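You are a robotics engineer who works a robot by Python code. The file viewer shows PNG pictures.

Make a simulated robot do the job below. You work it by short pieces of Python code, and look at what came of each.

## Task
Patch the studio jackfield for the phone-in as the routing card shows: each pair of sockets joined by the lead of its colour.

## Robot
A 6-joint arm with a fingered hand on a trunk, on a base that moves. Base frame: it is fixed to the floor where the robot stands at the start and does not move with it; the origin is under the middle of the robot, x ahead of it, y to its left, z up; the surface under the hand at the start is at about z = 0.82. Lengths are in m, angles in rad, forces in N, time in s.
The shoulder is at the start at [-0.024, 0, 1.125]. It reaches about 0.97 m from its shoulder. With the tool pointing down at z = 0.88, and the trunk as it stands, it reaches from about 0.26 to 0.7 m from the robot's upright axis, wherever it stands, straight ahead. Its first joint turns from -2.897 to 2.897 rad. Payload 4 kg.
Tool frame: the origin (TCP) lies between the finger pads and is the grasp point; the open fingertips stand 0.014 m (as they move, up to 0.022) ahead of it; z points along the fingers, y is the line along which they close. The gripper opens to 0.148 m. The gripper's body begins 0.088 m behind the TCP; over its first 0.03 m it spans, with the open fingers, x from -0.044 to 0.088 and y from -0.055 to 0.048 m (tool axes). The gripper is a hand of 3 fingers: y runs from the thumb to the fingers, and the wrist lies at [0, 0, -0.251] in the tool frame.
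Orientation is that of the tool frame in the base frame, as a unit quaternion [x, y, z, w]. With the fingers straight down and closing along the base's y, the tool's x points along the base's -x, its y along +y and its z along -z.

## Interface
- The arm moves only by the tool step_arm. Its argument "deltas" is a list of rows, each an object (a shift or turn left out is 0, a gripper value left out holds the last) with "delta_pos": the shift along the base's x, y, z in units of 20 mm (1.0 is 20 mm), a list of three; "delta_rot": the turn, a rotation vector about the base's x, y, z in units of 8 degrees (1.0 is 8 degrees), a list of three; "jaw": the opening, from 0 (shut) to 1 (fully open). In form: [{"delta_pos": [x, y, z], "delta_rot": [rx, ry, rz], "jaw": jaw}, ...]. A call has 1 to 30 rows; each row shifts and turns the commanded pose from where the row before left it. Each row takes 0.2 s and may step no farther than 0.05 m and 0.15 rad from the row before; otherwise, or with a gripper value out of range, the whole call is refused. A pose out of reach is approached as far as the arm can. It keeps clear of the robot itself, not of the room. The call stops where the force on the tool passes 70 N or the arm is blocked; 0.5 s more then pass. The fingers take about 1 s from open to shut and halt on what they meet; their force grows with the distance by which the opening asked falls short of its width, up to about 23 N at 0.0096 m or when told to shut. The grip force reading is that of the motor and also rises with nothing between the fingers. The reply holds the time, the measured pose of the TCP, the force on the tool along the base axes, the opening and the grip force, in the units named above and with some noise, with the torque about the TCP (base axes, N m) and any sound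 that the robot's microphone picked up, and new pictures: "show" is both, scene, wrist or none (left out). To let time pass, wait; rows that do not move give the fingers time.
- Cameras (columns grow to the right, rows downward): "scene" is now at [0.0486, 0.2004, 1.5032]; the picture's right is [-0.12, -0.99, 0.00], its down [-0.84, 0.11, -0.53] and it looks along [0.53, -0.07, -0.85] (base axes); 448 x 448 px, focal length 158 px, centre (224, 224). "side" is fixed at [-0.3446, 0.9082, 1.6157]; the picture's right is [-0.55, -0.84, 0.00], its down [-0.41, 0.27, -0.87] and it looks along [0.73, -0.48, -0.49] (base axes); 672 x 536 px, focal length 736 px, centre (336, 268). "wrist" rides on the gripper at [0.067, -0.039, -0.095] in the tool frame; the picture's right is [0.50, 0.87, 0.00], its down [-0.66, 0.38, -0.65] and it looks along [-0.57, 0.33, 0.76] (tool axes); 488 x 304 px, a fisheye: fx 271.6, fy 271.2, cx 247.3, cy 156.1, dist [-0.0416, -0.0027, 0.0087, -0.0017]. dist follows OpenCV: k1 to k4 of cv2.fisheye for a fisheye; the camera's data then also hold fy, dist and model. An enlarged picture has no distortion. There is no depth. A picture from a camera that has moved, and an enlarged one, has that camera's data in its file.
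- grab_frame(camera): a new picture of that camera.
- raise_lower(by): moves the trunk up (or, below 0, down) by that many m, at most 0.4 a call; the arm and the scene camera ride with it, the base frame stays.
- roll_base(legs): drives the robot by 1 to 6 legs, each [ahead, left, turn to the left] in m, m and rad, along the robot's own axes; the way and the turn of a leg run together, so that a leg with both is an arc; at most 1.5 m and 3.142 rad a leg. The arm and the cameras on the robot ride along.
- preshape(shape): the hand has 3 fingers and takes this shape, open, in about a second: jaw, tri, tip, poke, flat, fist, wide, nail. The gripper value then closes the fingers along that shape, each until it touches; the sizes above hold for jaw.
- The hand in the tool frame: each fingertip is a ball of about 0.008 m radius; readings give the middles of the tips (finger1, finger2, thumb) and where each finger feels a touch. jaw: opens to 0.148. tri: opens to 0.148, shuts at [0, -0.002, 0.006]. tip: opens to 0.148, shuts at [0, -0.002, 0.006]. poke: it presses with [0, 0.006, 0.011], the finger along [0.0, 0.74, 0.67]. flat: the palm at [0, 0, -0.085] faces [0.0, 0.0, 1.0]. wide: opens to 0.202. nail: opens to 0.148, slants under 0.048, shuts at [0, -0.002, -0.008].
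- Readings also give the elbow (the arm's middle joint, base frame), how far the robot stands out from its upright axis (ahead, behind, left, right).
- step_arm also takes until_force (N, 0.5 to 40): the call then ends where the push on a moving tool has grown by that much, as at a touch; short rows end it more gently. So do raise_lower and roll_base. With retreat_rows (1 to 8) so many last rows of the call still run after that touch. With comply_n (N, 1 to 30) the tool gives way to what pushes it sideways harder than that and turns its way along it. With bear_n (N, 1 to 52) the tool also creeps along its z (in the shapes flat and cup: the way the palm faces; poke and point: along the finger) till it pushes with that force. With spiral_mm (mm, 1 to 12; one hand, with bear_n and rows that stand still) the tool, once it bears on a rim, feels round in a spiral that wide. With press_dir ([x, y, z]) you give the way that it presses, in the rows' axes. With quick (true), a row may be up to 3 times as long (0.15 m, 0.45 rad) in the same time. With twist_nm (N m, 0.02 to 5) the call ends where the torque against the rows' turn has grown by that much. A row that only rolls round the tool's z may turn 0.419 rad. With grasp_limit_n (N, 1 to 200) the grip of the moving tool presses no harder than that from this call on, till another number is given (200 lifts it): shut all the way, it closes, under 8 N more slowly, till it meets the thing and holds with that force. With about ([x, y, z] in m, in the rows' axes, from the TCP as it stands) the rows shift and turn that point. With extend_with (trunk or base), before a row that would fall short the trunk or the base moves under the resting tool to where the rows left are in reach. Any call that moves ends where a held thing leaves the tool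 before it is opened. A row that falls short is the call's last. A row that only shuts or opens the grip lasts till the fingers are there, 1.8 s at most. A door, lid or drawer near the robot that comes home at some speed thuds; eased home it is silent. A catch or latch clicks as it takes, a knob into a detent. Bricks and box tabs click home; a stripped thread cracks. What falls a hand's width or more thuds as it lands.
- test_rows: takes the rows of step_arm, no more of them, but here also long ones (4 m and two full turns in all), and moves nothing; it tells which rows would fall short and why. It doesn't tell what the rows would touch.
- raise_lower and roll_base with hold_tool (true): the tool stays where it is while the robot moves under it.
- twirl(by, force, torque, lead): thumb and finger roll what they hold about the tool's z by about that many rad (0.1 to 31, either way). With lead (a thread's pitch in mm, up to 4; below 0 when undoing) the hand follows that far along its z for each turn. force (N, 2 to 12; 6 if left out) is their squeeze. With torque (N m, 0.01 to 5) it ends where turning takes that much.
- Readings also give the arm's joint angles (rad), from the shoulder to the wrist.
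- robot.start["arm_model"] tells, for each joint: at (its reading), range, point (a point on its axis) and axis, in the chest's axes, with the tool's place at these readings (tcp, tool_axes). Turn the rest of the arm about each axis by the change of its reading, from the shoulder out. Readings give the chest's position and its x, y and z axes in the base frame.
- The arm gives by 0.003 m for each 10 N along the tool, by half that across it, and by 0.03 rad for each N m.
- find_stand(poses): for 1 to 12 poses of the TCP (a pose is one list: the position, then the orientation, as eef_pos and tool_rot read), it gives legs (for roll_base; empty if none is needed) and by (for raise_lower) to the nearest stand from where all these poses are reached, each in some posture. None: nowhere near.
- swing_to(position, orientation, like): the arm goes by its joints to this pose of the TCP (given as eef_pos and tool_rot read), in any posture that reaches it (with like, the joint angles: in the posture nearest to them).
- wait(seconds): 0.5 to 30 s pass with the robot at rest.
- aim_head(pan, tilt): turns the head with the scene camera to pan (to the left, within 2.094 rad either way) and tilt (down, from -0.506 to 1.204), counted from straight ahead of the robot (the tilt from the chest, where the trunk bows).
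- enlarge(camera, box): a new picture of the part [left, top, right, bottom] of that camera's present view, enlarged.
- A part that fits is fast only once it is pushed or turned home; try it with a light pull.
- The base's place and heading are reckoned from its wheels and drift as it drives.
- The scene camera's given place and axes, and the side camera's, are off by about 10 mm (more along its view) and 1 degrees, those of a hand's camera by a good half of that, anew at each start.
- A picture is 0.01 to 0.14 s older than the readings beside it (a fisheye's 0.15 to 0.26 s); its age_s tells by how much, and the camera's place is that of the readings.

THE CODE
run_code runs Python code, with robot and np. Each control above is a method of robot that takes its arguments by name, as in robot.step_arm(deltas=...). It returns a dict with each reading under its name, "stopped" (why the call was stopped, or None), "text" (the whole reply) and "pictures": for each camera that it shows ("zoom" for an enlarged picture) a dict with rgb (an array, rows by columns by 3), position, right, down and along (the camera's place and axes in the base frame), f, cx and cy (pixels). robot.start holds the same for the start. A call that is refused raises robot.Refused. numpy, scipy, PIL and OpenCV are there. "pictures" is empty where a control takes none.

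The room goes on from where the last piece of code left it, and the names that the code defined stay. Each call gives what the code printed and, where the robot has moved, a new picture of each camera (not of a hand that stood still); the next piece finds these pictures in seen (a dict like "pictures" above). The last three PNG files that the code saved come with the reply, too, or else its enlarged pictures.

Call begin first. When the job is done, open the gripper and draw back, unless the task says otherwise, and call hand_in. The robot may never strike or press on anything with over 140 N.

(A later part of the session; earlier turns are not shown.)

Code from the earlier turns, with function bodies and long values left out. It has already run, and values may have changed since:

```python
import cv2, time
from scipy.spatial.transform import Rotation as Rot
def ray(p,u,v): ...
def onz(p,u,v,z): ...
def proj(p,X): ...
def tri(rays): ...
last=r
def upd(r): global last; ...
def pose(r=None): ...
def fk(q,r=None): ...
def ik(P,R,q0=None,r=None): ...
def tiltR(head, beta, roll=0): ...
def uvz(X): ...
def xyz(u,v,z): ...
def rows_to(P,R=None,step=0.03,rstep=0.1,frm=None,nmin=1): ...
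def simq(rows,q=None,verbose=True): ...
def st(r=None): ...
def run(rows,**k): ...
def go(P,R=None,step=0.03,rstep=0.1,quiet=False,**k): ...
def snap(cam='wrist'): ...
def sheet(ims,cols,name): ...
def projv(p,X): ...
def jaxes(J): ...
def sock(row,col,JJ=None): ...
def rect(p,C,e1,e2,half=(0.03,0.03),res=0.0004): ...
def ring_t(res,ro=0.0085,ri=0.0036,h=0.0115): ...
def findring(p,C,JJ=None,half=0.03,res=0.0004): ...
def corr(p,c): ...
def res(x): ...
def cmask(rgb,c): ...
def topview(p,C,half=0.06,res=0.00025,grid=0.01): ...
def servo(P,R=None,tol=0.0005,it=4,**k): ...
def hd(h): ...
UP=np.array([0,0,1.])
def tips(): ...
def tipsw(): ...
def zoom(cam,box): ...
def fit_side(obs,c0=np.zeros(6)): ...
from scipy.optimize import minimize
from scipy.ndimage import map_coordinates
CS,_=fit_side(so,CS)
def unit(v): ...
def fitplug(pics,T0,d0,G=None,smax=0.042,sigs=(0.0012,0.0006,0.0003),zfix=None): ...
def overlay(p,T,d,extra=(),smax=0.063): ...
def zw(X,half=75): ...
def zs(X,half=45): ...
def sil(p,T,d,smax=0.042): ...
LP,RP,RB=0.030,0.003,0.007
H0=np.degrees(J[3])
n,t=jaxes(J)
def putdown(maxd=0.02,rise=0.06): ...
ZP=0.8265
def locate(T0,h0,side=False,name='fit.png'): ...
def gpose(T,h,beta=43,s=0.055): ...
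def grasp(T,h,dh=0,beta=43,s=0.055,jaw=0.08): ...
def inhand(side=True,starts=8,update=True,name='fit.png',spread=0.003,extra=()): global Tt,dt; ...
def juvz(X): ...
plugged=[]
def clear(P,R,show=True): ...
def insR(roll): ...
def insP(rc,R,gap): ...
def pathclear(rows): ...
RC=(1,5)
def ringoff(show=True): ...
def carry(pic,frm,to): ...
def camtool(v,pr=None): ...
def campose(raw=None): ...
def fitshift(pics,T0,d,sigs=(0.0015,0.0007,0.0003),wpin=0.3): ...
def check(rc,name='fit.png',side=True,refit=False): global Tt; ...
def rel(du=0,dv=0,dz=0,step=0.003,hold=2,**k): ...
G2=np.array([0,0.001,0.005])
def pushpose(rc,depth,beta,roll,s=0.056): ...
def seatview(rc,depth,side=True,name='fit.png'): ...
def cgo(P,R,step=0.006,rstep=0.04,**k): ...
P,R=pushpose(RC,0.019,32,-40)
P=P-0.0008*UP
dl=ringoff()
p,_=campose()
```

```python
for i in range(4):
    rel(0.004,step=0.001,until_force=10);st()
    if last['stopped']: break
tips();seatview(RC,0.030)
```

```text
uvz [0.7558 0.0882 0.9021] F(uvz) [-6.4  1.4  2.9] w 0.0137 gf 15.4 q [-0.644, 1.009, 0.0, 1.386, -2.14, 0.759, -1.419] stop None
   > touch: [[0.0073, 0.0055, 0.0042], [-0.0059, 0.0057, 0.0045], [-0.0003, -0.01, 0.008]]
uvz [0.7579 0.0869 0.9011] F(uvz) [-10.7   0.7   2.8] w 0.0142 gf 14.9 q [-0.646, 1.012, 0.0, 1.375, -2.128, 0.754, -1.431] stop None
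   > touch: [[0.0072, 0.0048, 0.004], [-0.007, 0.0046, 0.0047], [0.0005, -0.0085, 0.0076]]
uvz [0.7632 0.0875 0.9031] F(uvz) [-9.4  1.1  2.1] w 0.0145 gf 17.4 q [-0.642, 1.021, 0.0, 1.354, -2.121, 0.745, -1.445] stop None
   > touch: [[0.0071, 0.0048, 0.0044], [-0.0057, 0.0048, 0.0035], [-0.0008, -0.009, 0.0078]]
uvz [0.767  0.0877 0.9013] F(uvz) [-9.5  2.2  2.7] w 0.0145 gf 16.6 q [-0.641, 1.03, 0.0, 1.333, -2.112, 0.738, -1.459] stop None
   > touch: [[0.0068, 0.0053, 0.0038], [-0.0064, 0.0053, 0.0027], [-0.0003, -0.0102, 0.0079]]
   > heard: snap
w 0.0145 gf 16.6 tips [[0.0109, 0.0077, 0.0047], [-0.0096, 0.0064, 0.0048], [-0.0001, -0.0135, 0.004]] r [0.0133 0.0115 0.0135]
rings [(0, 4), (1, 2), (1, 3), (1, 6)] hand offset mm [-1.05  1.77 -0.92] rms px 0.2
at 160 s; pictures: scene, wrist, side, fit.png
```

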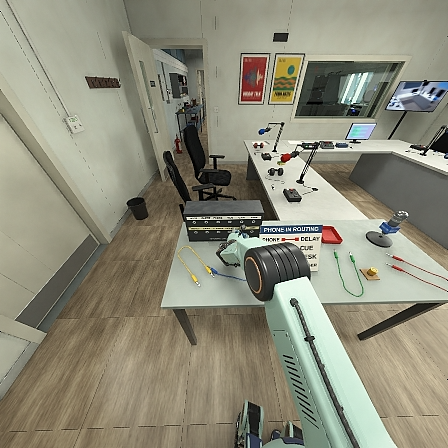

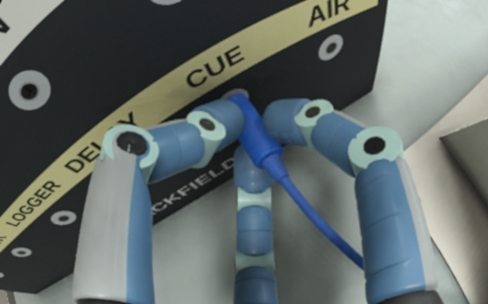

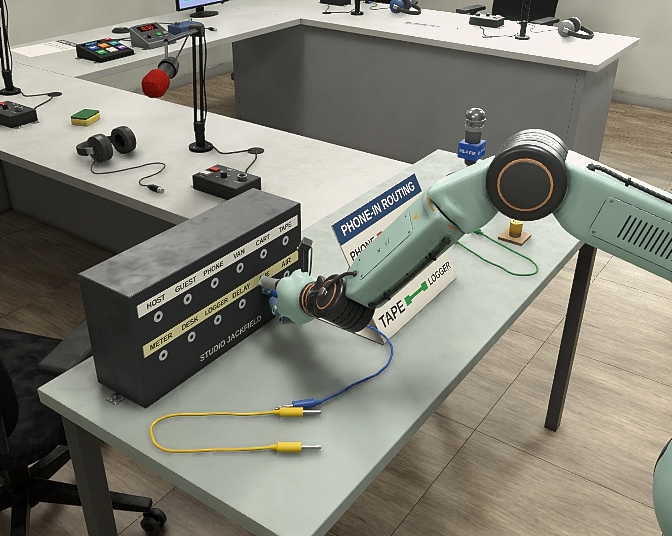

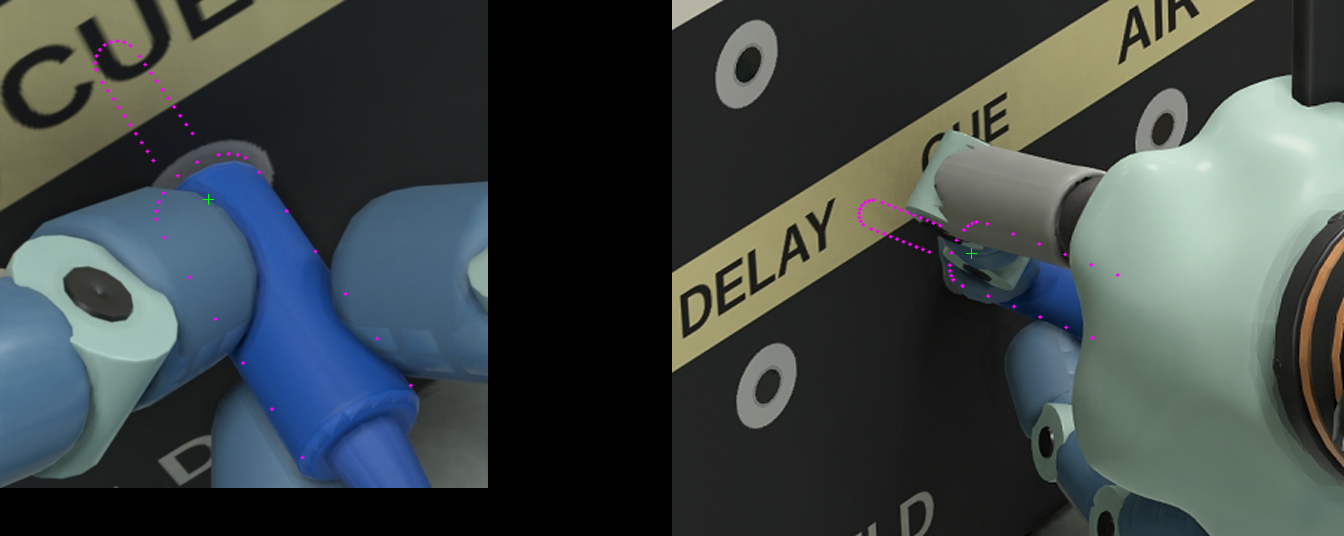

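```python
rel(0.002,step=0.001,until_force=7);st()
rel(-0.009,step=0.001,until_force=40,hold=0) if False else None
for i in range(8):
    rel(-0.0015,step=0.001,hold=3);F=uvz(np.array(last.get('mean force',last['force'])));print(F.round(1),uvz(campose()[0]))
    if F[0]>2.5 or last['stopped']: break
st();seatview(RC,0.030)
```

```text
uvz [0.769  0.0887 0.9014] F(uvz) [-10.4   1.    3. ] w 0.0145 gf 16.6 q [-0.641, 1.031, 0.0, 1.325, -2.107, 0.735, -1.466] stop None
   > touch: [[0.0077, 0.0054, 0.0036], [-0.0056, 0.0059, 0.0033], [-0.0008, -0.009, 0.0072]]
[-7.8  1.4  2.1] [0.7672 0.0879 0.9018]
[-5.1  1.5  2.4] [0.7667 0.0876 0.9016]
[0.6 1.2 2.9] [0.7658 0.0884 0.9016]
[0.8 2.1 4.7] [0.7657 0.0882 0.9014]
[4.8 0.5 4.4] [0.7679 0.0881 0.9008]
uvz [0.7661 0.0886 0.901 ] F(uvz) [4.8 0.5 4.4] w 0.0141 gf 15.6 q [-0.641, 1.026, 0.0, 1.342, -2.126, 0.745, -1.443] stop None
   > touch: [[0.0064, 0.0045, 0.0041], [-0.0054, 0.0035, 0.0026], [-0.0001, -0.0106, 0.0084]]
rings [(0, 4), (1, 2), (1, 3), (1, 6)] hand offset mm [-2.48  0.   -1.11] rms px 0.31
at 168 s; pictures: scene, wrist, side, fit.png
```

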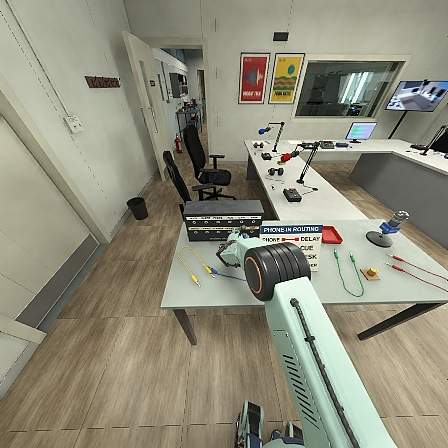

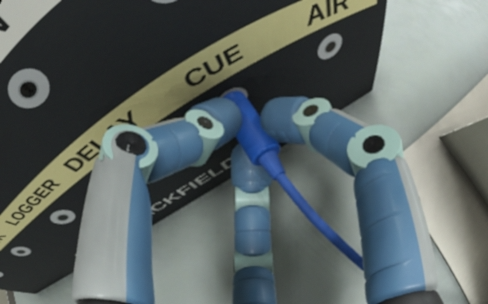

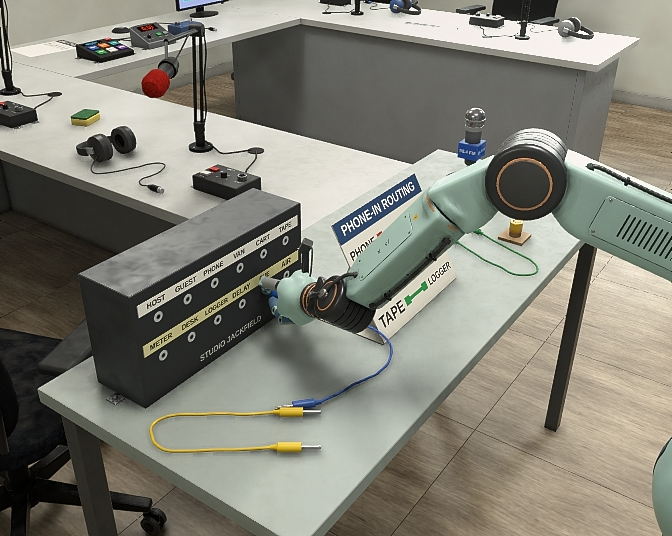

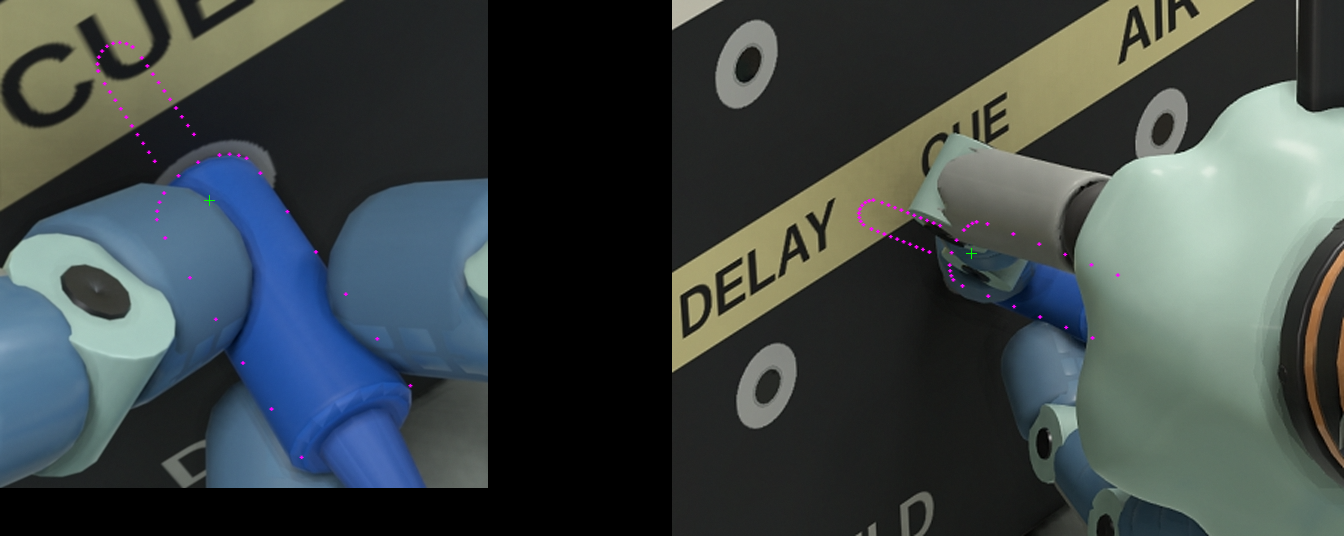

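```python
def release(back=0.07):
    upd(robot.step_arm(deltas=[{'jaw':0.16},{},{}]))
    upd(robot.step_arm(deltas=[{'jaw':0.27,'delta_pos':(-0.004*n/0.02).tolist()},{},{}]));st()
    p,R=pose();D=unit(R.apply([0,-0.35,-1]))
    run(rows_to(p+back*D,step=0.006),until_force=4);st()
rel(0.004,step=0.001);st()
release();plugged.append((1,5))
seatview((1,5),0.030)
```

```text
uvz [0.7669 0.0888 0.9013] F(uvz) [-1.   0.9  2.8] w 0.0143 gf 16.5 q [-0.641, 1.028, 0.0, 1.335, -2.117, 0.742, -1.454] stop None
   > touch: [[0.0066, 0.0035, 0.0037], [-0.0057, 0.0042, 0.0032], [-0.0001, -0.0102, 0.0078]]
uvz [0.764  0.0883 0.9008] F(uvz) [-0.2  0.4 -0.1] w 0.0413 gf 0.1 q [-0.642, 1.023, 0.0, 1.351, -2.115, 0.745, -1.449] stop None
uvz [0.7206 0.1216 0.9411] F(uvz) [ 0.3 -0.3 -1.1] w 0.0416 gf 0.1 q [-0.726, 0.885, 0.0, 1.531, -2.063, 0.815, -1.436] stop None
rings [(0, 3), (0, 4), (1, 1), (1, 6)] hand offset mm [ 0.59 -0.25 -1.  ] rms px 0.19
at 175 s; pictures: scene, wrist, side, fit.png
```

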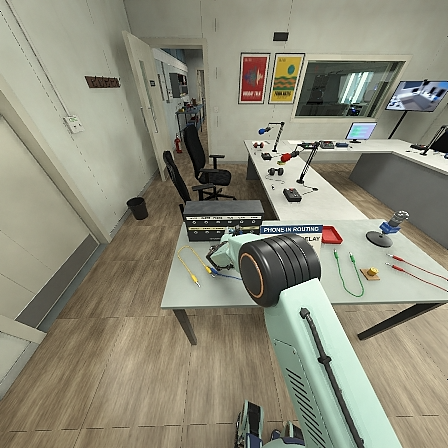

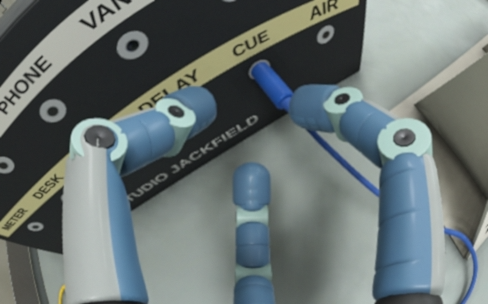

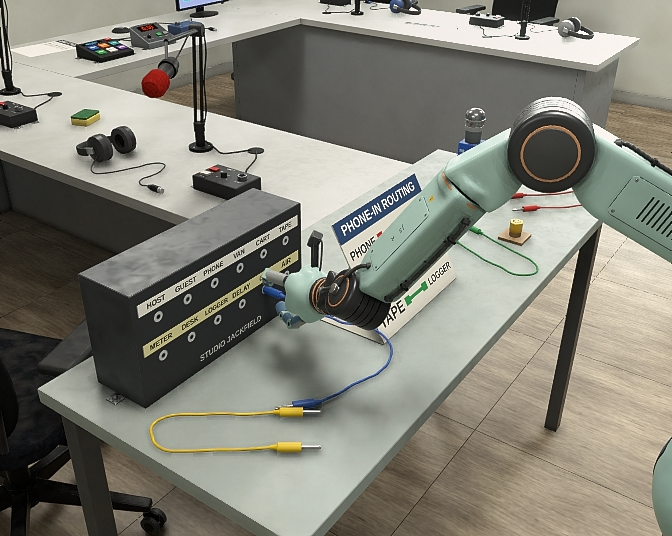

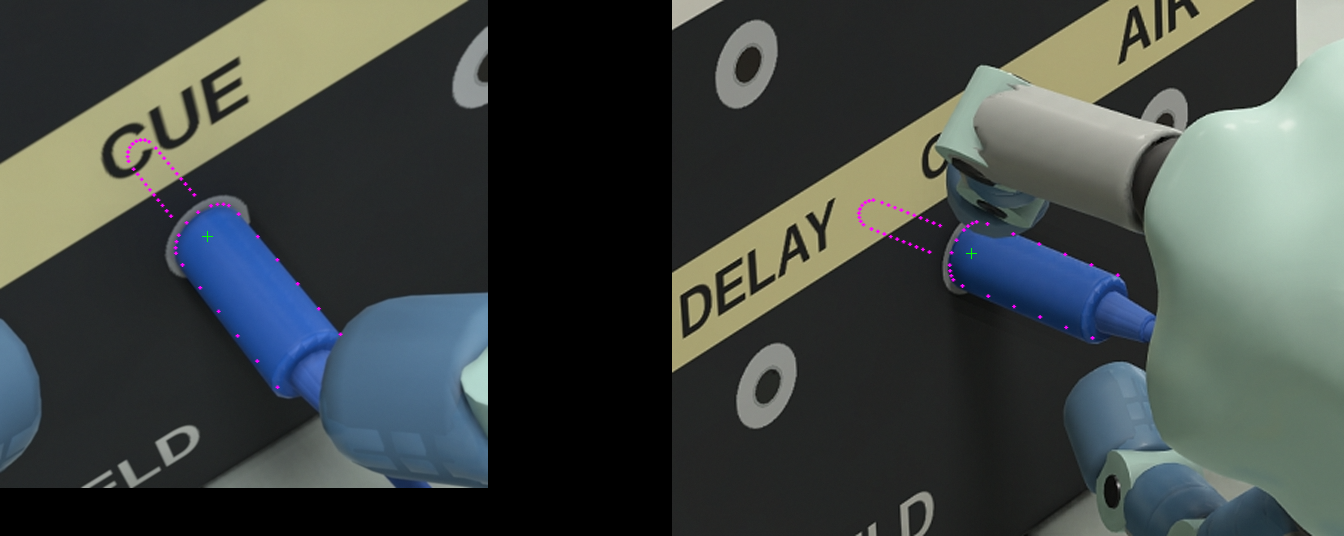

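```python
go(xyz(0.62,0.17,1.15),tiltR(H0-5,50,-15))
def overview(name='top.png'):
    b=corr(zoom('side',[30,230,470,536]),CS)
    im=rect(b,xyz(0.61,0.19,0.824),-t,-n,(0.3,0.22),0.0006).copy()
    for k in np.arange(0.40,0.83,0.05):
        y=int((0.61+0.22-k)/0.0006);cv2.line(im,(0,y),(12,y),(255,0,0),1);cv2.putText(im,'%.2f'%k,(14,y+4),0,0.4,(255,0,0),1)
        for m in np.arange(-0.1,0.49,0.05):
            x=int((0.19+0.3-m)/0.0006);cv2.circle(im,(x,y),1,(255,0,0),-1)
    for m in np.arange(-0.1,0.49,0.05):
        x=int((0.19+0.3-m)/0.0006);cv2.putText(im,'%.2f'%m,(x-14,im.shape[0]-4),0,0.4,(255,0,0),1)
    sheet([im,b['rgb']],2,name)
overview()
```

```text
uvz [0.6199 0.1738 1.1509] F(uvz) [-0.1  0.7  0.8] w 0.0416 gf 0.0 q [-0.859, 0.387, 0.0, 1.51, -0.915, 0.829, -2.164] stop None
   err mm [-1.4435  3.4845  0.9   ] rot err deg 0.27
at 177 s; pictures: scene, wrist, side
```

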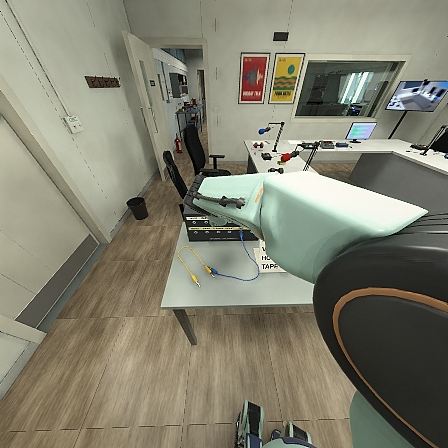

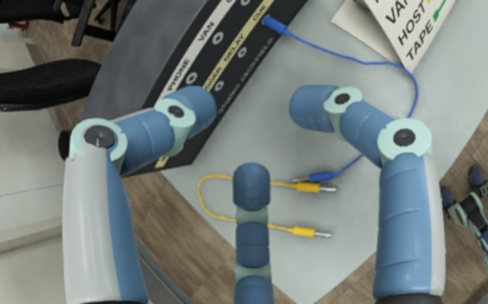

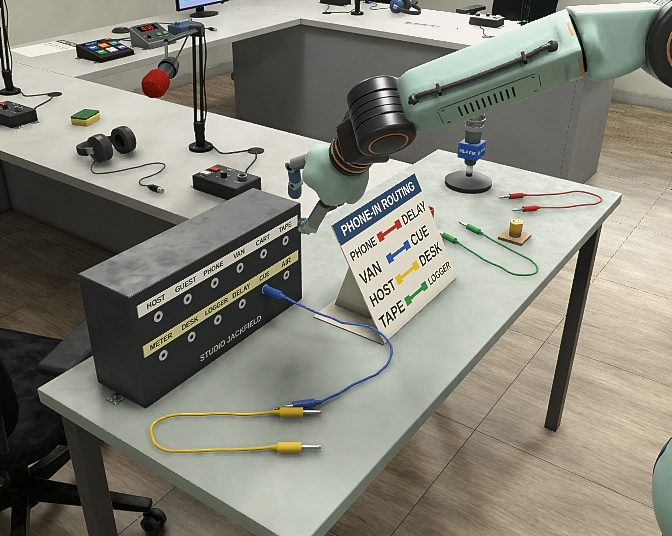

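View /workdir/runs/start0/top.png

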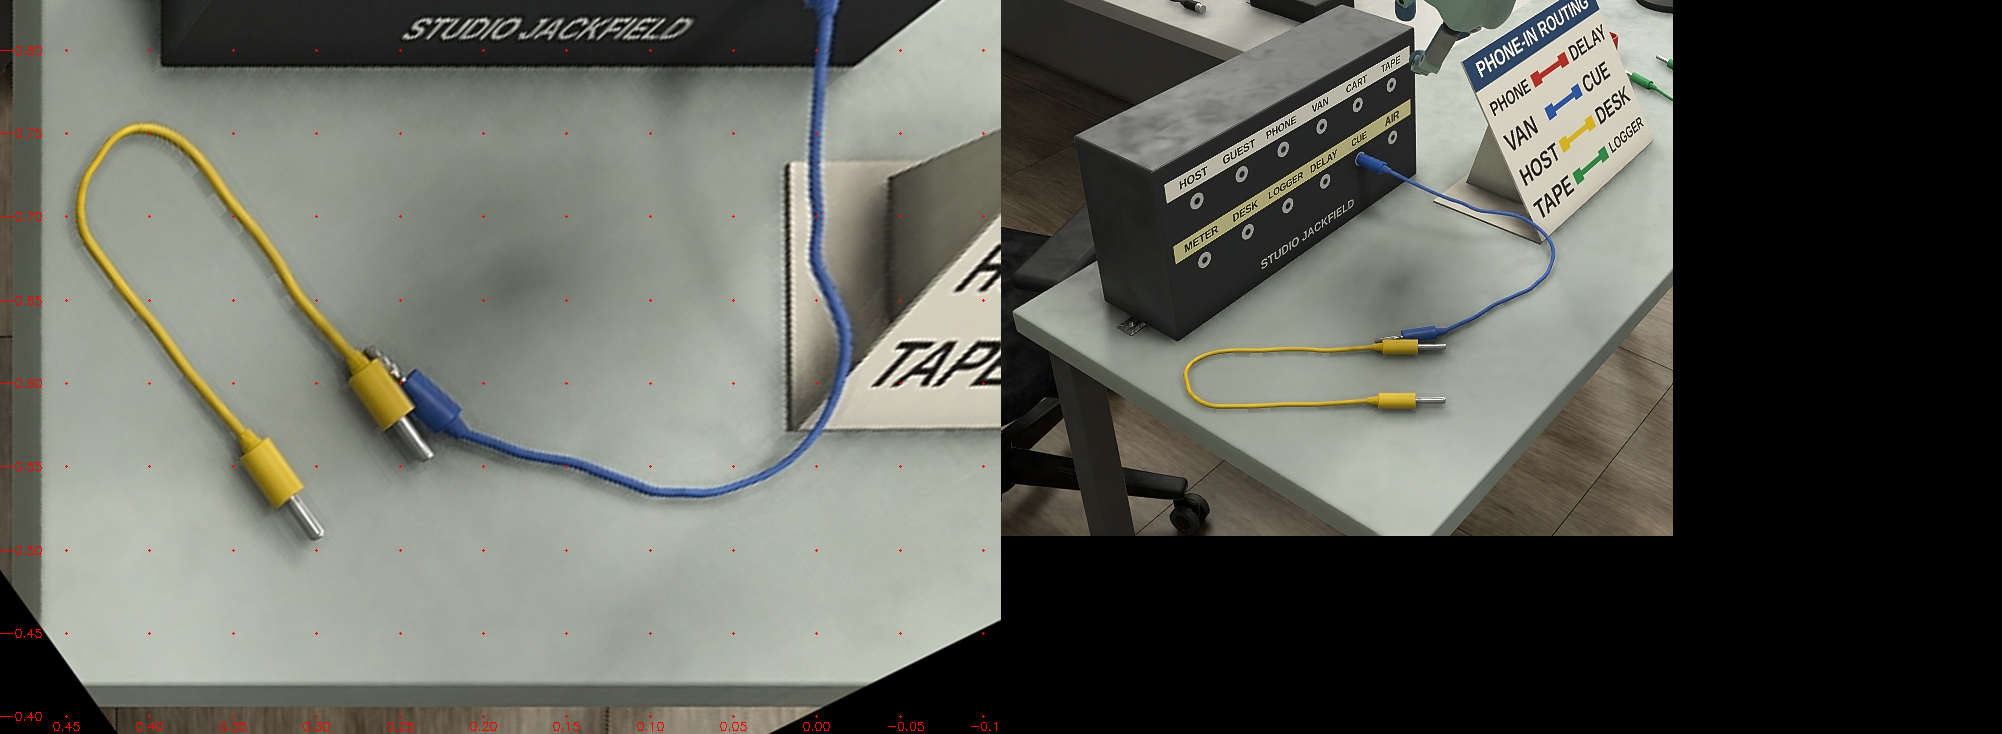

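```python
def vertR(xh):
    x=hd(xh);z=np.array([0,0,-1.]);return Rot.from_matrix(np.array([x,np.cross(z,x),z]).T)
def chain(wps,step=0.025,rstep=0.1):
    rows=[];f=pose()
    for w_ in wps: rows+=rows_to(w_[0],w_[1],step,rstep,frm=f);f=w_
    return rows
def safe(rows,minc=0.01,verbose=False):
    m=pathclear(rows);o=simq(rows,verbose=verbose)
    print('ik err',o[:,-1].max().round(4),'min|q5|',np.abs(o[:,5]).min().round(2),'end q',o[-1,:7].round(2))
    return m>minc and o[:,-1].max()<1e-3
Ty,hy=xyz(0.507,0.299,ZP),H0-143
Cy=Ty-0.048*hd(hy)
Pw=xyz(0.52,0.27,1.08)
rows=chain([(Pw,vertR(270)),(Pw,vertR(160)),(Pw,vertR(hy+180)),(Cy+0.06*UP,vertR(hy+180))])
if safe(rows,verbose=True):
    run(rows);st()
    Ty,hy=locate(Ty,hy,side=True)
```

```text
path clearance {'table': (0.054, 'f1t'), 'card': (0.194, 'f1t'), 'box': (0.185, 'f1k'), (1, 5): (0.262, 'palm')}
[[-0.8718  0.4052  0.      1.4664 -0.8023  0.888  -2.2016  0.    ]
 [-0.8648  0.5773  0.      1.204  -0.1055  1.2753 -2.1543  0.    ]
 [-0.8649  0.5773  0.      1.204  -0.1055  1.2753 -1.2903  0.    ]
 [-0.8649  0.5774  0.      1.2039 -0.1055  1.2754 -0.4264  0.    ]
 [-0.8649  0.5775  0.      1.2037 -0.1054  1.2755  0.4566  0.    ]
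 [-0.8649  0.5776  0.      1.2036 -0.1054  1.2755  1.3419  0.    ]
 [-0.8922  0.8884  0.      1.141  -0.1203  1.0317  1.4988  0.    ]
 [-0.8953  0.9367  0.      1.1107 -0.1219  1.0142  1.5046  0.    ]]
ik err 0.0 min|q5| 0.89 end q [-0.9   0.94  0.    1.11 -0.12  1.01  1.5 ]
uvz [0.5458 0.3253 0.8847] F(uvz) [ 0.1  0.4 -0.4] w 0.0416 gf 0.0 q [-0.892, 0.934, 0.0, 1.124, -0.122, 1.005, 1.501] stop None
plug tip uvz [0.5092 0.3015 0.8264] rel heading -142.8 cost -2.23
at 189 s; pictures: scene, wrist, side, fit.png
```

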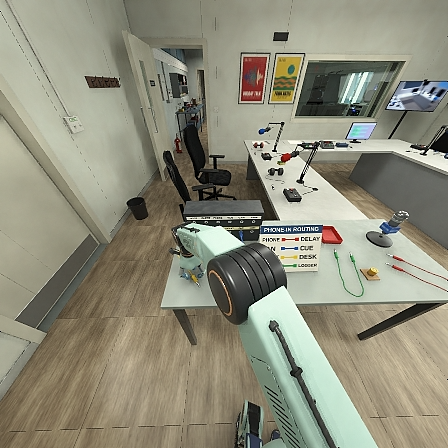

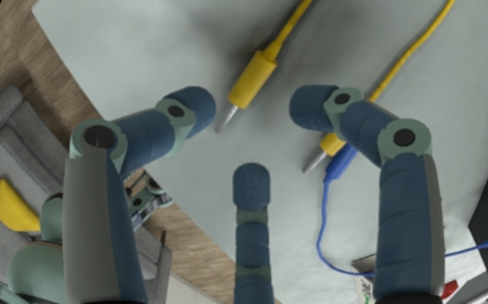

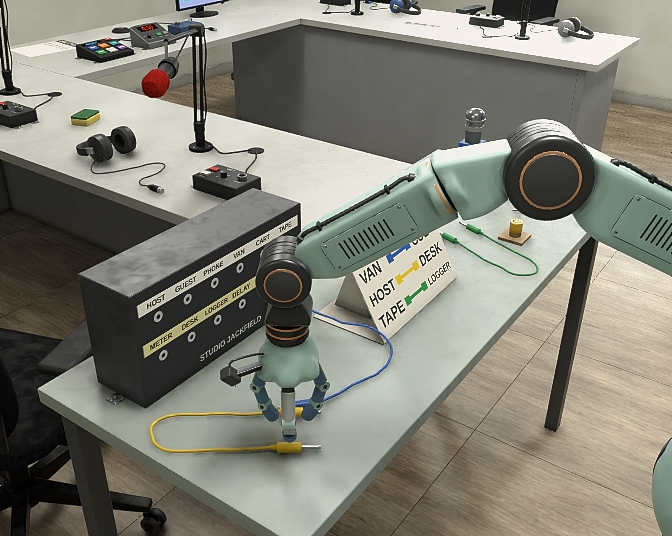

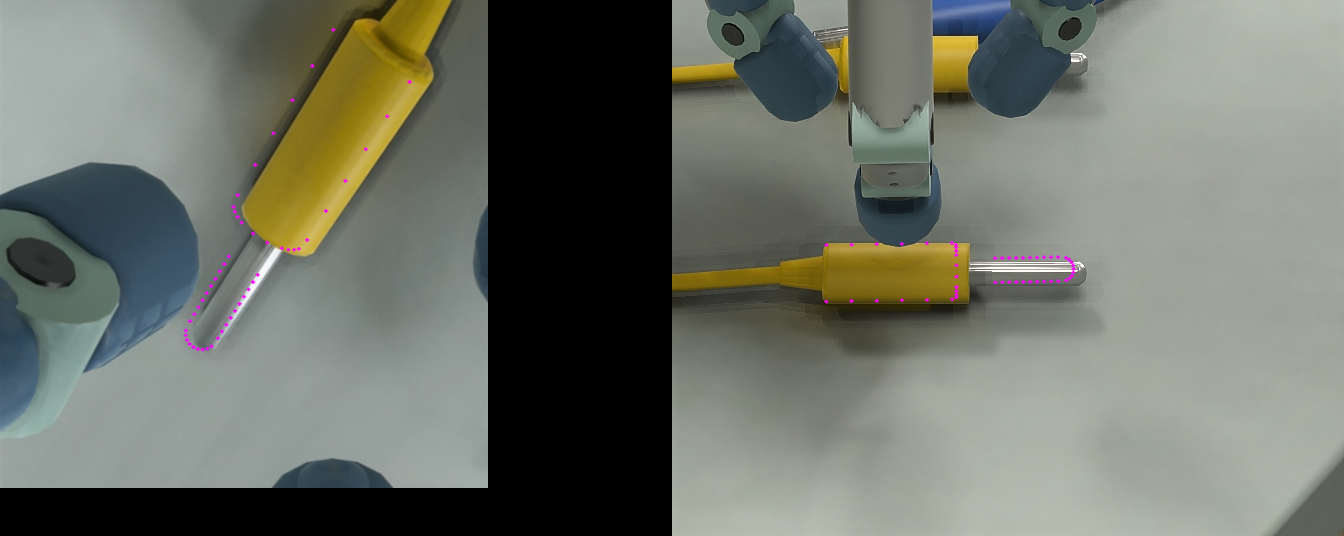

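```python
def barrel_sil(p,T,d):
    w=unit(T-0.048*d-p['position']);e=unit(np.cross(d,w));g=np.cross(e,d)
    if g@w<0:g=-g
    f=unit(d-(d@w)*w);X=[];N=[]
    for sg in (1,-1):
        for s_ in np.linspace(0.032,0.064,10): X.append(T-s_*d+sg*RB*e);N.append(sg*e)
    gg=-g if d@w>0 else g
    for a in (-1.2,-1.0,-0.8,-0.6,0.6,0.8,1.0,1.2):
        X.append(T-LP*d+RB*(np.cos(a)*gg+np.sin(a)*e));N.append(unit(np.cos(a)*f+0.5*np.sin(a)*e))
    for a in (-1.25,-1.05,-0.85,0.85,1.05,1.25):
        X.append(T-0.066*d+RB*(-np.cos(a)*gg+np.sin(a)*e));N.append(unit(-np.cos(a)*f+0.5*np.sin(a)*e))
    return np.array(X),np.array(N)
def chroma(rgb,col):
    x=rgb.astype(np.float32)+4;r,g,b=(x/x.sum(2,keepdims=True)).transpose(2,0,1)
    return {'yellow':np.clip((np.minimum(r,g)-b)/0.25,0,1),'blue':np.clip((b-g-0.10)/0.12,0,1),'red':np.clip((r-g)/0.3,0,1),'green':np.clip((g-np.maximum(r,b)-0.02)/0.15,0,1)}[col]
def locate(T0,h0,col,name='fit.png',sigs=(0.005,0.0025,0.001,0.0005)):
    p=zw(T0-0.04*hd(h0),65);C0=T0-0.048*hd(h0);C0[2]=ZP;ch=chroma(p['rgb'],col);x=np.zeros(3)
    def par(x):
        h=h0+x[2]*2;return C0+np.array([x[0],x[1],0])*1e-3+0.048*hd(h),h
    for sg in sigs:
        im=cv2.GaussianBlur(ch,(0,0),max(0.7,sg*0.7*p['f']/((C0-p['position'])@p['along'])))
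        def cost(x):
            T,h=par(x);X,N=barrel_sil(p,T,hd(h));a=projv(p,X+sg*N)-0.5;b=projv(p,X-sg*N)-0.5
            return np.mean(map_coordinates(im,a[:,::-1].T,order=1)-map_coordinates(im,b[:,::-1].T,order=1))
        o=minimize(cost,x,method='Nelder-Mead',options=dict(initial_simplex=np.vstack([x,x+np.eye(3)*sg*1200]),xatol=0.02,fatol=1e-4));x=o.x
    T,h=par(x);print('plug tip uvz',uvz(T),'rel heading',round(h-H0,1),'cost',round(o.fun,2))
    sheet([overlay(p,T,hd(h),smax=0.065)],1,name);return T,h
Ty,hy=locate(Ty,hy,'yellow')
```

```text
plug tip uvz [0.5096 0.3007 0.8265] rel heading -144.6 cost -0.48
at 189 s; pictures: fit.png
```

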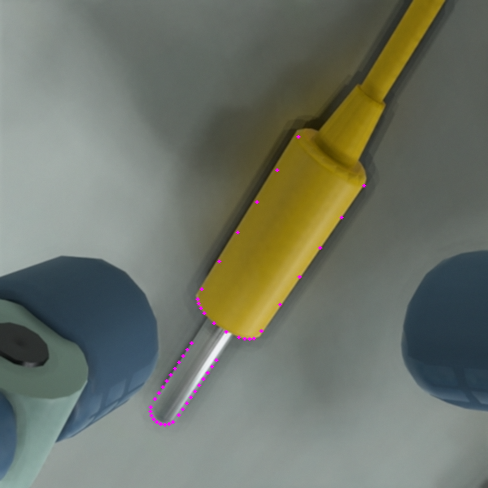

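```python
def vgrasp(T,h,flip=False,jaw=0.06):
    R=vertR(h+(0 if flip else 180));C=T-0.048*hd(h);C[2]=0.828
    P=C-R.apply([0,-0.005,0.006])
    upd(robot.step_arm(deltas=[{'jaw':0.27},{},{}]))
    cgo(P+0.022*UP,R,step=0.01)
    p,_=campose();e=P+0.022*UP-p;e[2]=0;print('lateral err mm',uvz(e)*1000)
    p,_=pose();run(rows_to(p+0.6*e-0.012*UP,step=0.004),until_force=3)
    if last['stopped']: st();return False
    rel(dz=-0.016,step=0.0015,hold=0,until_force=2.5);st();tw=tipsw();print(tw)
    if tw[:,2].mean()>0.8305: print('stopped high');return False
    upd(robot.step_arm(deltas=[{'jaw':0.19},{},{}]))
    upd(robot.step_arm(deltas=[{'jaw':jaw},{},{},{}]));st();tips()
    return True
if vgrasp(Ty,hy):
    rel(dz=0.02,step=0.004);st();tips()
robot.enlarge(camera='wrist',box=[150,40,350,220]);
```

```text
lateral err mm [-4.2237  0.1444  0.    ]
STOPPED stopped in row 8: the force on the tool changed by as much as was asked; the commanded pose now lies on the row's line, as far along as the tool got
uvz [0.5498 0.3252 0.836 ] F(uvz) [-0.4 -0.2  2.6] w 0.0402 gf 0.1 q [-0.878, 1.025, 0.0, 1.089, -0.126, 0.948, 1.52] stop stopped in row 8: the force on the tool changed by as much as was asked; the commanded pose now lies on the row's line, as far along as the tool got
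   > touch: [[0.0233, 0.0136, 0.0144], [-0.023, 0.0135, 0.0152], -]
   > stopped in row 8: the force on the tool changed by as much as was asked; the commanded pose now lies on the row's line, as far along as the tool got
[[0.578  0.3278 0.83  ]
 [0.5389 0.2996 0.8307]
 [0.5339 0.3462 0.8306]]
uvz [0.5499 0.325  0.8355] F(uvz) [0.  0.3 2. ] w 0.0162 gf 19.8 q [-0.876, 1.026, 0.0, 1.089, -0.124, 0.949, 1.52] stop None
   > touch: [[0.0029, 0.0044, 0.0037], [-0.0045, 0.0042, 0.0044], [0.001, -0.0127, 0.007]]
w 0.0162 gf 19.8 tips [[0.0063, 0.0072, 0.0025], [-0.0062, 0.0071, 0.0027], [-0.0001, -0.0162, 0.0055]] r [0.0096 0.0094 0.0162]
uvz [0.5512 0.3245 0.854 ] F(uvz) [-0.3  0.6 -0.1] w 0.0162 gf 17.4 q [-0.88, 0.991, 0.0, 1.096, -0.122, 0.976, 1.518] stop None
   > touch: [[0.003, 0.0038, 0.0039], [-0.003, 0.0043, 0.0046], [0.0001, -0.0121, 0.0072]]
w 0.0162 gf 17.4 tips [[0.0063, 0.0072, 0.0025], [-0.0062, 0.0071, 0.0027], [-0.0003, -0.0164, 0.0064]] r [0.0096 0.0094 0.0164]
at 199 s; pictures: scene, wrist, side, 292_zoom.png
```

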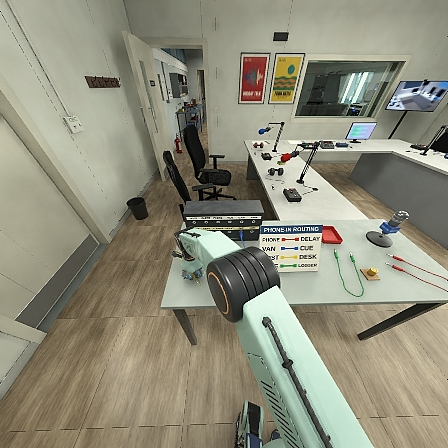

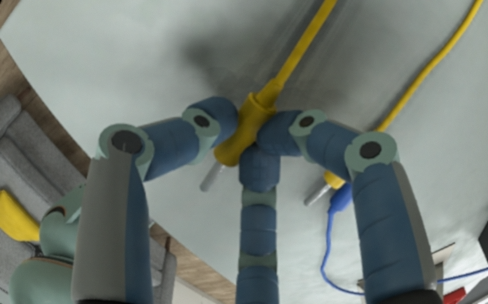

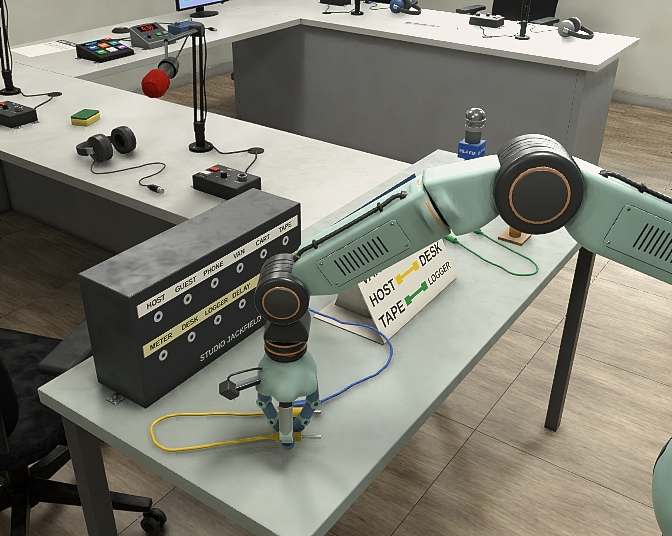

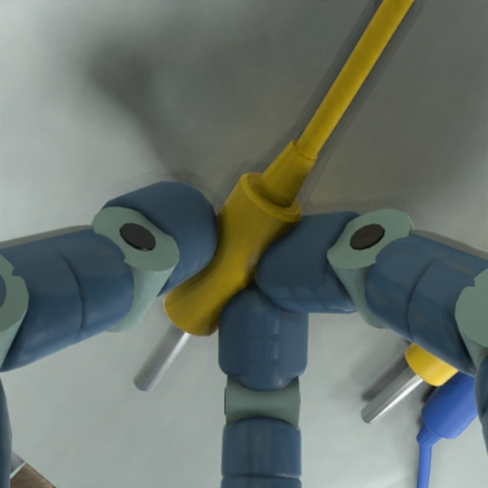

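```python
rel(dz=0.17,step=0.012);st()
```

```text
uvz [0.5499 0.3247 1.0219] F(uvz) [ 0.4 -0.4 -0.3] w 0.0162 gf 17.6 q [-0.908, 0.791, 0.0, 0.988, -0.108, 1.285, 1.508] stop None
   > touch: [[0.0024, 0.0046, 0.0038], [-0.0027, 0.0042, 0.004], [0.0, -0.0119, 0.0074]]
at 202 s; pictures: scene, wrist, side
```

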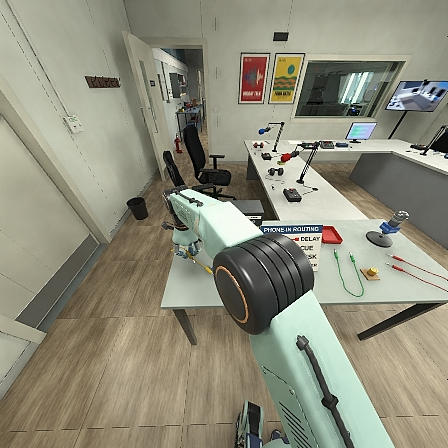

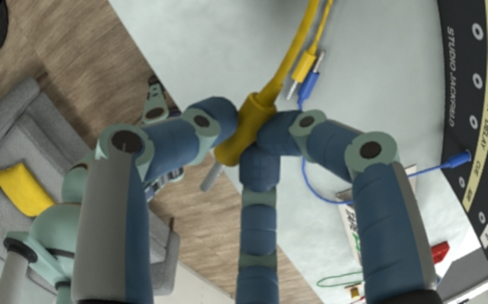

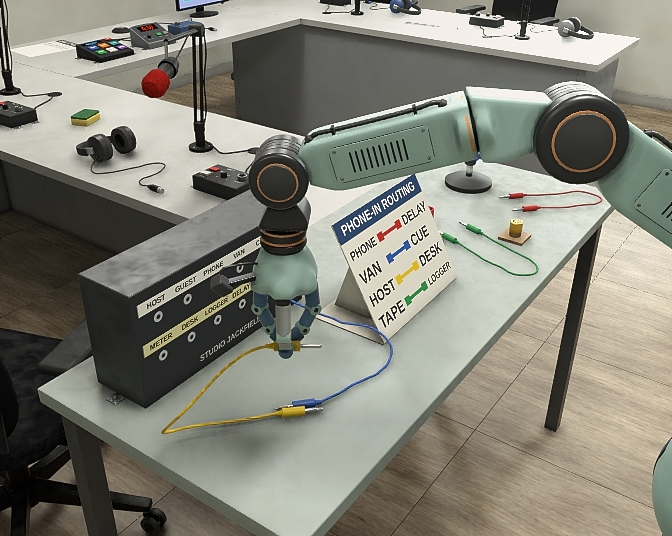

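```python
p,R=pose()
rows=rows_to(xyz(0.525,0.31,1.19),R,step=0.012)
if safe(rows): run(rows+[{},{}]);st()
```

```text
path clearance {'table': (0.201, 'f1t'), 'card': (0.29, 'f2k'), 'box': (0.185, 'f1k'), (1, 5): (0.303, 'f1d')}
ik err 0.0 min|q5| 1.31 end q [-0.94  0.68  0.    0.72 -0.11  1.67  1.5 ]
uvz [0.5239 0.3093 1.1915] F(uvz) [-0.4  0.  -0.5] w 0.0162 gf 17.4 q [-0.937, 0.674, 0.0, 0.721, -0.106, 1.672, 1.497] stop None
   > touch: [[0.0028, 0.004, 0.0041], [-0.0032, 0.0041, 0.004], [0.0001, -0.0123, 0.007]]
at 206 s; pictures: scene, wrist, side
```

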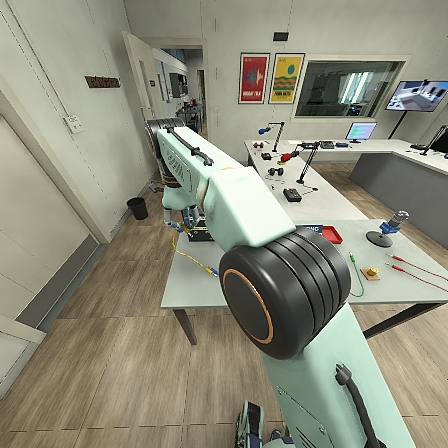

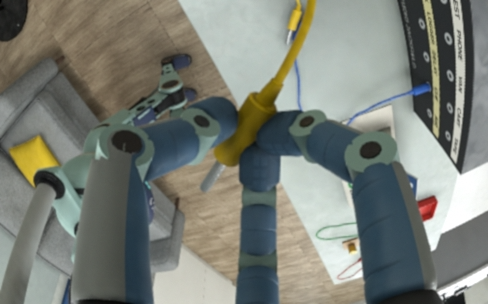

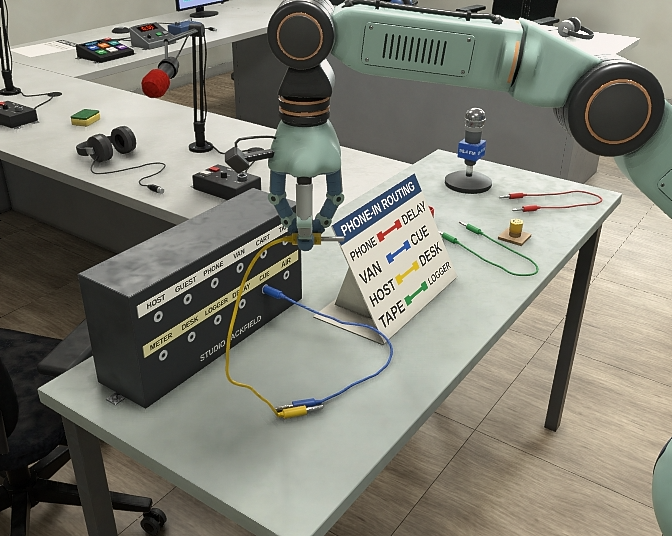

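```python
p,R=pose()
rows=rows_to(xyz(0.50,0.295,1.28),R,step=0.008)
if safe(rows): run(rows+[{},{}]);st()
else: print(robot.test_rows(deltas=rows)['text'])
```

```text
path clearance {'table': (0.367, 'tht'), 'card': (0.351, 'f2d'), 'box': (0.285, 'f1d'), (1, 5): (0.406, 'f1t')}
ik err 0.0 min|q5| 1.69 end q [-0.96  0.72  0.    0.37 -0.12  1.98  1.48]
uvz [0.5012 0.2948 1.2814] F(uvz) [-0.6 -0.1 -0.2] w 0.0162 gf 16.8 q [-0.955, 0.737, 0.0, 0.323, -0.119, 2.004, 1.475] stop None
   > touch: [[0.0029, 0.004, 0.0053], [-0.0032, 0.0042, 0.0043], [0.0013, -0.0125, 0.0076]]
at 209 s; pictures: scene, wrist, side
```

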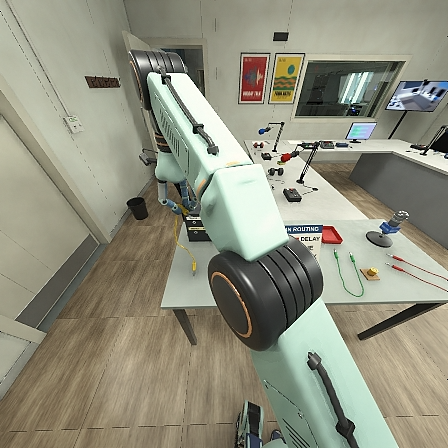

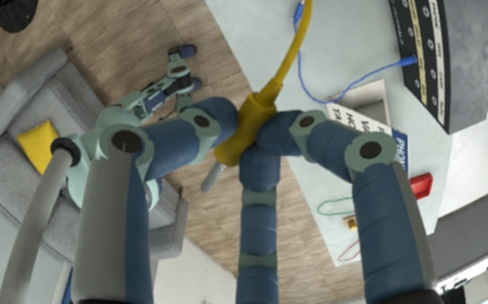

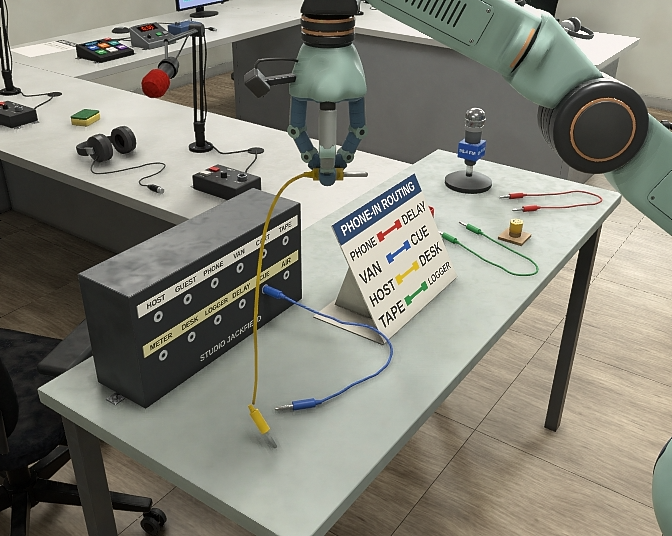

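```python
r=upd(robot.raise_lower(by=0.03));st();print(r['chest position'],r['chest axes'],r['trunk travel left (down, up)'])
p,R=pose();p=p-0.01*unit(np.array([p[0],p[1],0]))
rows=chain([(p,vertR(hy+180+70)),(p,vertR(H0+180))],rstep=0.06)
safe(rows);print(robot.test_rows(deltas=rows[:30])['text'])
```

```text
uvz [0.5001 0.2967 1.3107] F(uvz) [ 0.9  0.6 -0.2] w 0.0162 gf 17.3 q [-0.948, 0.658, 0.0, 0.536, -0.082, 1.89, 1.492] stop None
   > touch: [-, [-0.0029, 0.0032, 0.0045], [-0.0006, -0.0117, 0.0068]]
[-0.0434, -0.0007, 1.1597] [[0.9959, 0.0001, -0.0905], [-0.0001, 1.0, -0.0002], [0.0905, 0.0002, 0.9959]] [-0.305, 0.012]
path clearance {'table': (0.479, 'tht'), 'card': (0.408, 'f2d'), 'box': (0.376, 'f1d'), (1, 5): (0.494, 'f2t')}
ik err 0.0 min|q5| 1.85 end q [-0.95  0.6   0.    0.64 -0.08  1.85 -1.02]
every row is in reach
fingertips at the last pose, as now bent (base frame): [[0.349, 0.46, 1.309], [0.359, 0.455, 1.309], [0.345, 0.435, 1.305]]
at 212 s; pictures: scene, wrist, side
```

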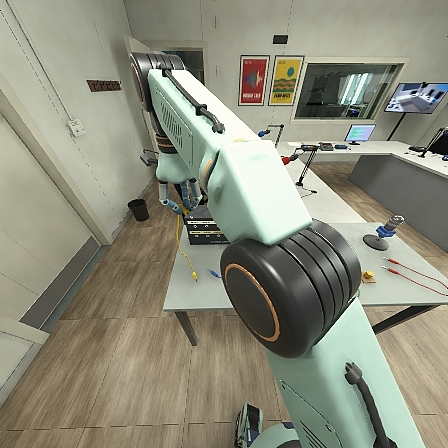

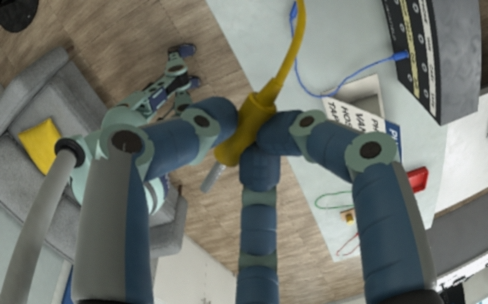

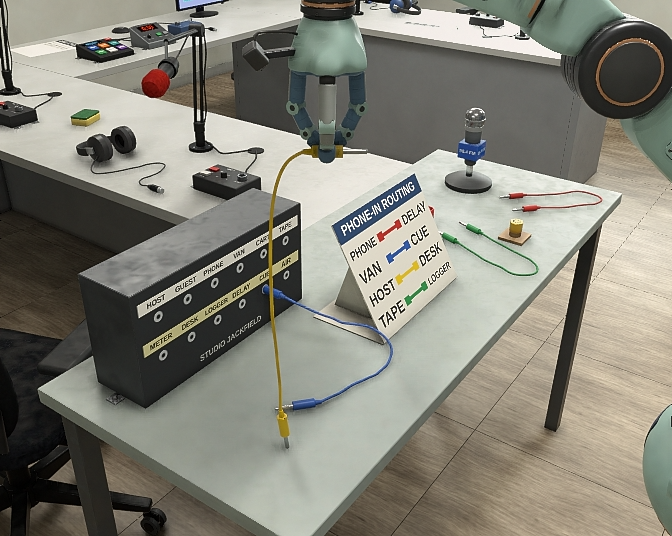

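```python
def pitchR(R,deg,h=None):  # pitch the fingers forward (pin up) about the table's left axis
    ax=t if h is None else hd(h+90)
    return Rot.from_rotvec(-np.radians(deg)*ax)*R
p=xyz(0.495,0.295,1.335)
rows=chain([(p,pose()[1]),(p,vertR(hy+180+70)),(p,vertR(H0+180))],rstep=0.06)
if safe(rows):
    run(rows+[{}]);st()
    Rp=pitchR(vertR(H0+180),45)
    rows=chain([(xyz(0.60,0.34,1.36),Rp),(xyz(0.69,0.385,1.36),Rp)],step=0.008,rstep=0.04)
    if safe(rows,verbose=True): run(rows);upd(robot.wait(seconds=2));st()
```

```text
path clearance {'table': (0.503, 'tht'), 'card': (0.425, 'f2d'), 'box': (0.397, 'f1d'), (1, 5): (0.514, 'f2t')}
ik err 0.0025 min|q5| 2.01 end q [-0.95  0.71  0.    0.36 -0.08  2.01 -1.03]
at 212 s; pictures: none, as the robot has not moved
```

```python
p=xyz(0.47,0.28,1.33)
rows=chain([(p,pose()[1]),(p,vertR(hy+180+70)),(p,vertR(H0+180))],step=0.008,rstep=0.06)
if safe(rows):
    run(rows+[{}]);st()
    Rp=pitchR(vertR(H0+180),50)
    rows=chain([(xyz(0.58,0.33,1.37),Rp),(xyz(0.67,0.385,1.37),Rp)],step=0.008,rstep=0.04)
    if safe(rows,verbose=True): run(rows);upd(robot.wait(seconds=2));st()
```

```text
path clearance {'table': (0.482, 'tht'), 'card': (0.421, 'f1t'), 'box': (0.383, 'f1d'), (1, 5): (0.499, 'f1t')}
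ik err 0.0 min|q5| 1.83 end q [-0.95  0.51  0.    0.74 -0.08  1.84 -1.02]
uvz [0.471  0.2797 1.3302] F(uvz) [ 0.1 -0.8  0.2] w 0.0158 gf 17.3 q [-0.956, 0.518, 0.0, 0.724, -0.087, 1.852, -1.007] stop None
   > touch: [-, [-0.003, 0.0044, 0.004], [0.0007, -0.012, 0.0073]]
path clearance {'table': (0.5, 'f1t'), 'card': (0.43, 'thd'), 'box': (0.336, 'f1t'), (1, 5): (0.518, 'tht')}
[[-0.9639  0.5035  0.      0.7459 -0.1072  1.8122 -1.0035  0.    ]
 [-1.017   0.4304  0.      0.8697 -0.2457  1.5703 -0.9609  0.    ]
 [-1.0659  0.3687  0.      1.0104 -0.4091  1.3187 -0.8726  0.    ]
 [-1.1052  0.3308  0.      1.1451 -0.6229  1.0793 -0.7213  0.    ]
 [-1.1114  0.3963  0.      1.0932 -0.737   0.9954 -0.6526  0.    ]
 [-1.0967  0.5688  0.      0.8072 -0.6843  1.072  -0.7516  0.    ]
 [-1.0861  0.8645  0.      0.2474 -0.6105  1.2772 -0.9327  0.    ]]
ik err 0.0 min|q5| 0.97 end q [-1.09  0.86  0.    0.25 -0.61  1.28 -0.93]
uvz [0.5943 0.3399 1.36  ] F(uvz) [ 0.   0.  -0.6] w 0.0159 gf 17.0 q [-1.08, 0.494, 0.0, 0.864, -0.527, 1.213, -0.84] stop None
   > touch: [-, -, [-0.0003, -0.0121, 0.007]]
at 231 s; pictures: scene, wrist, side
```

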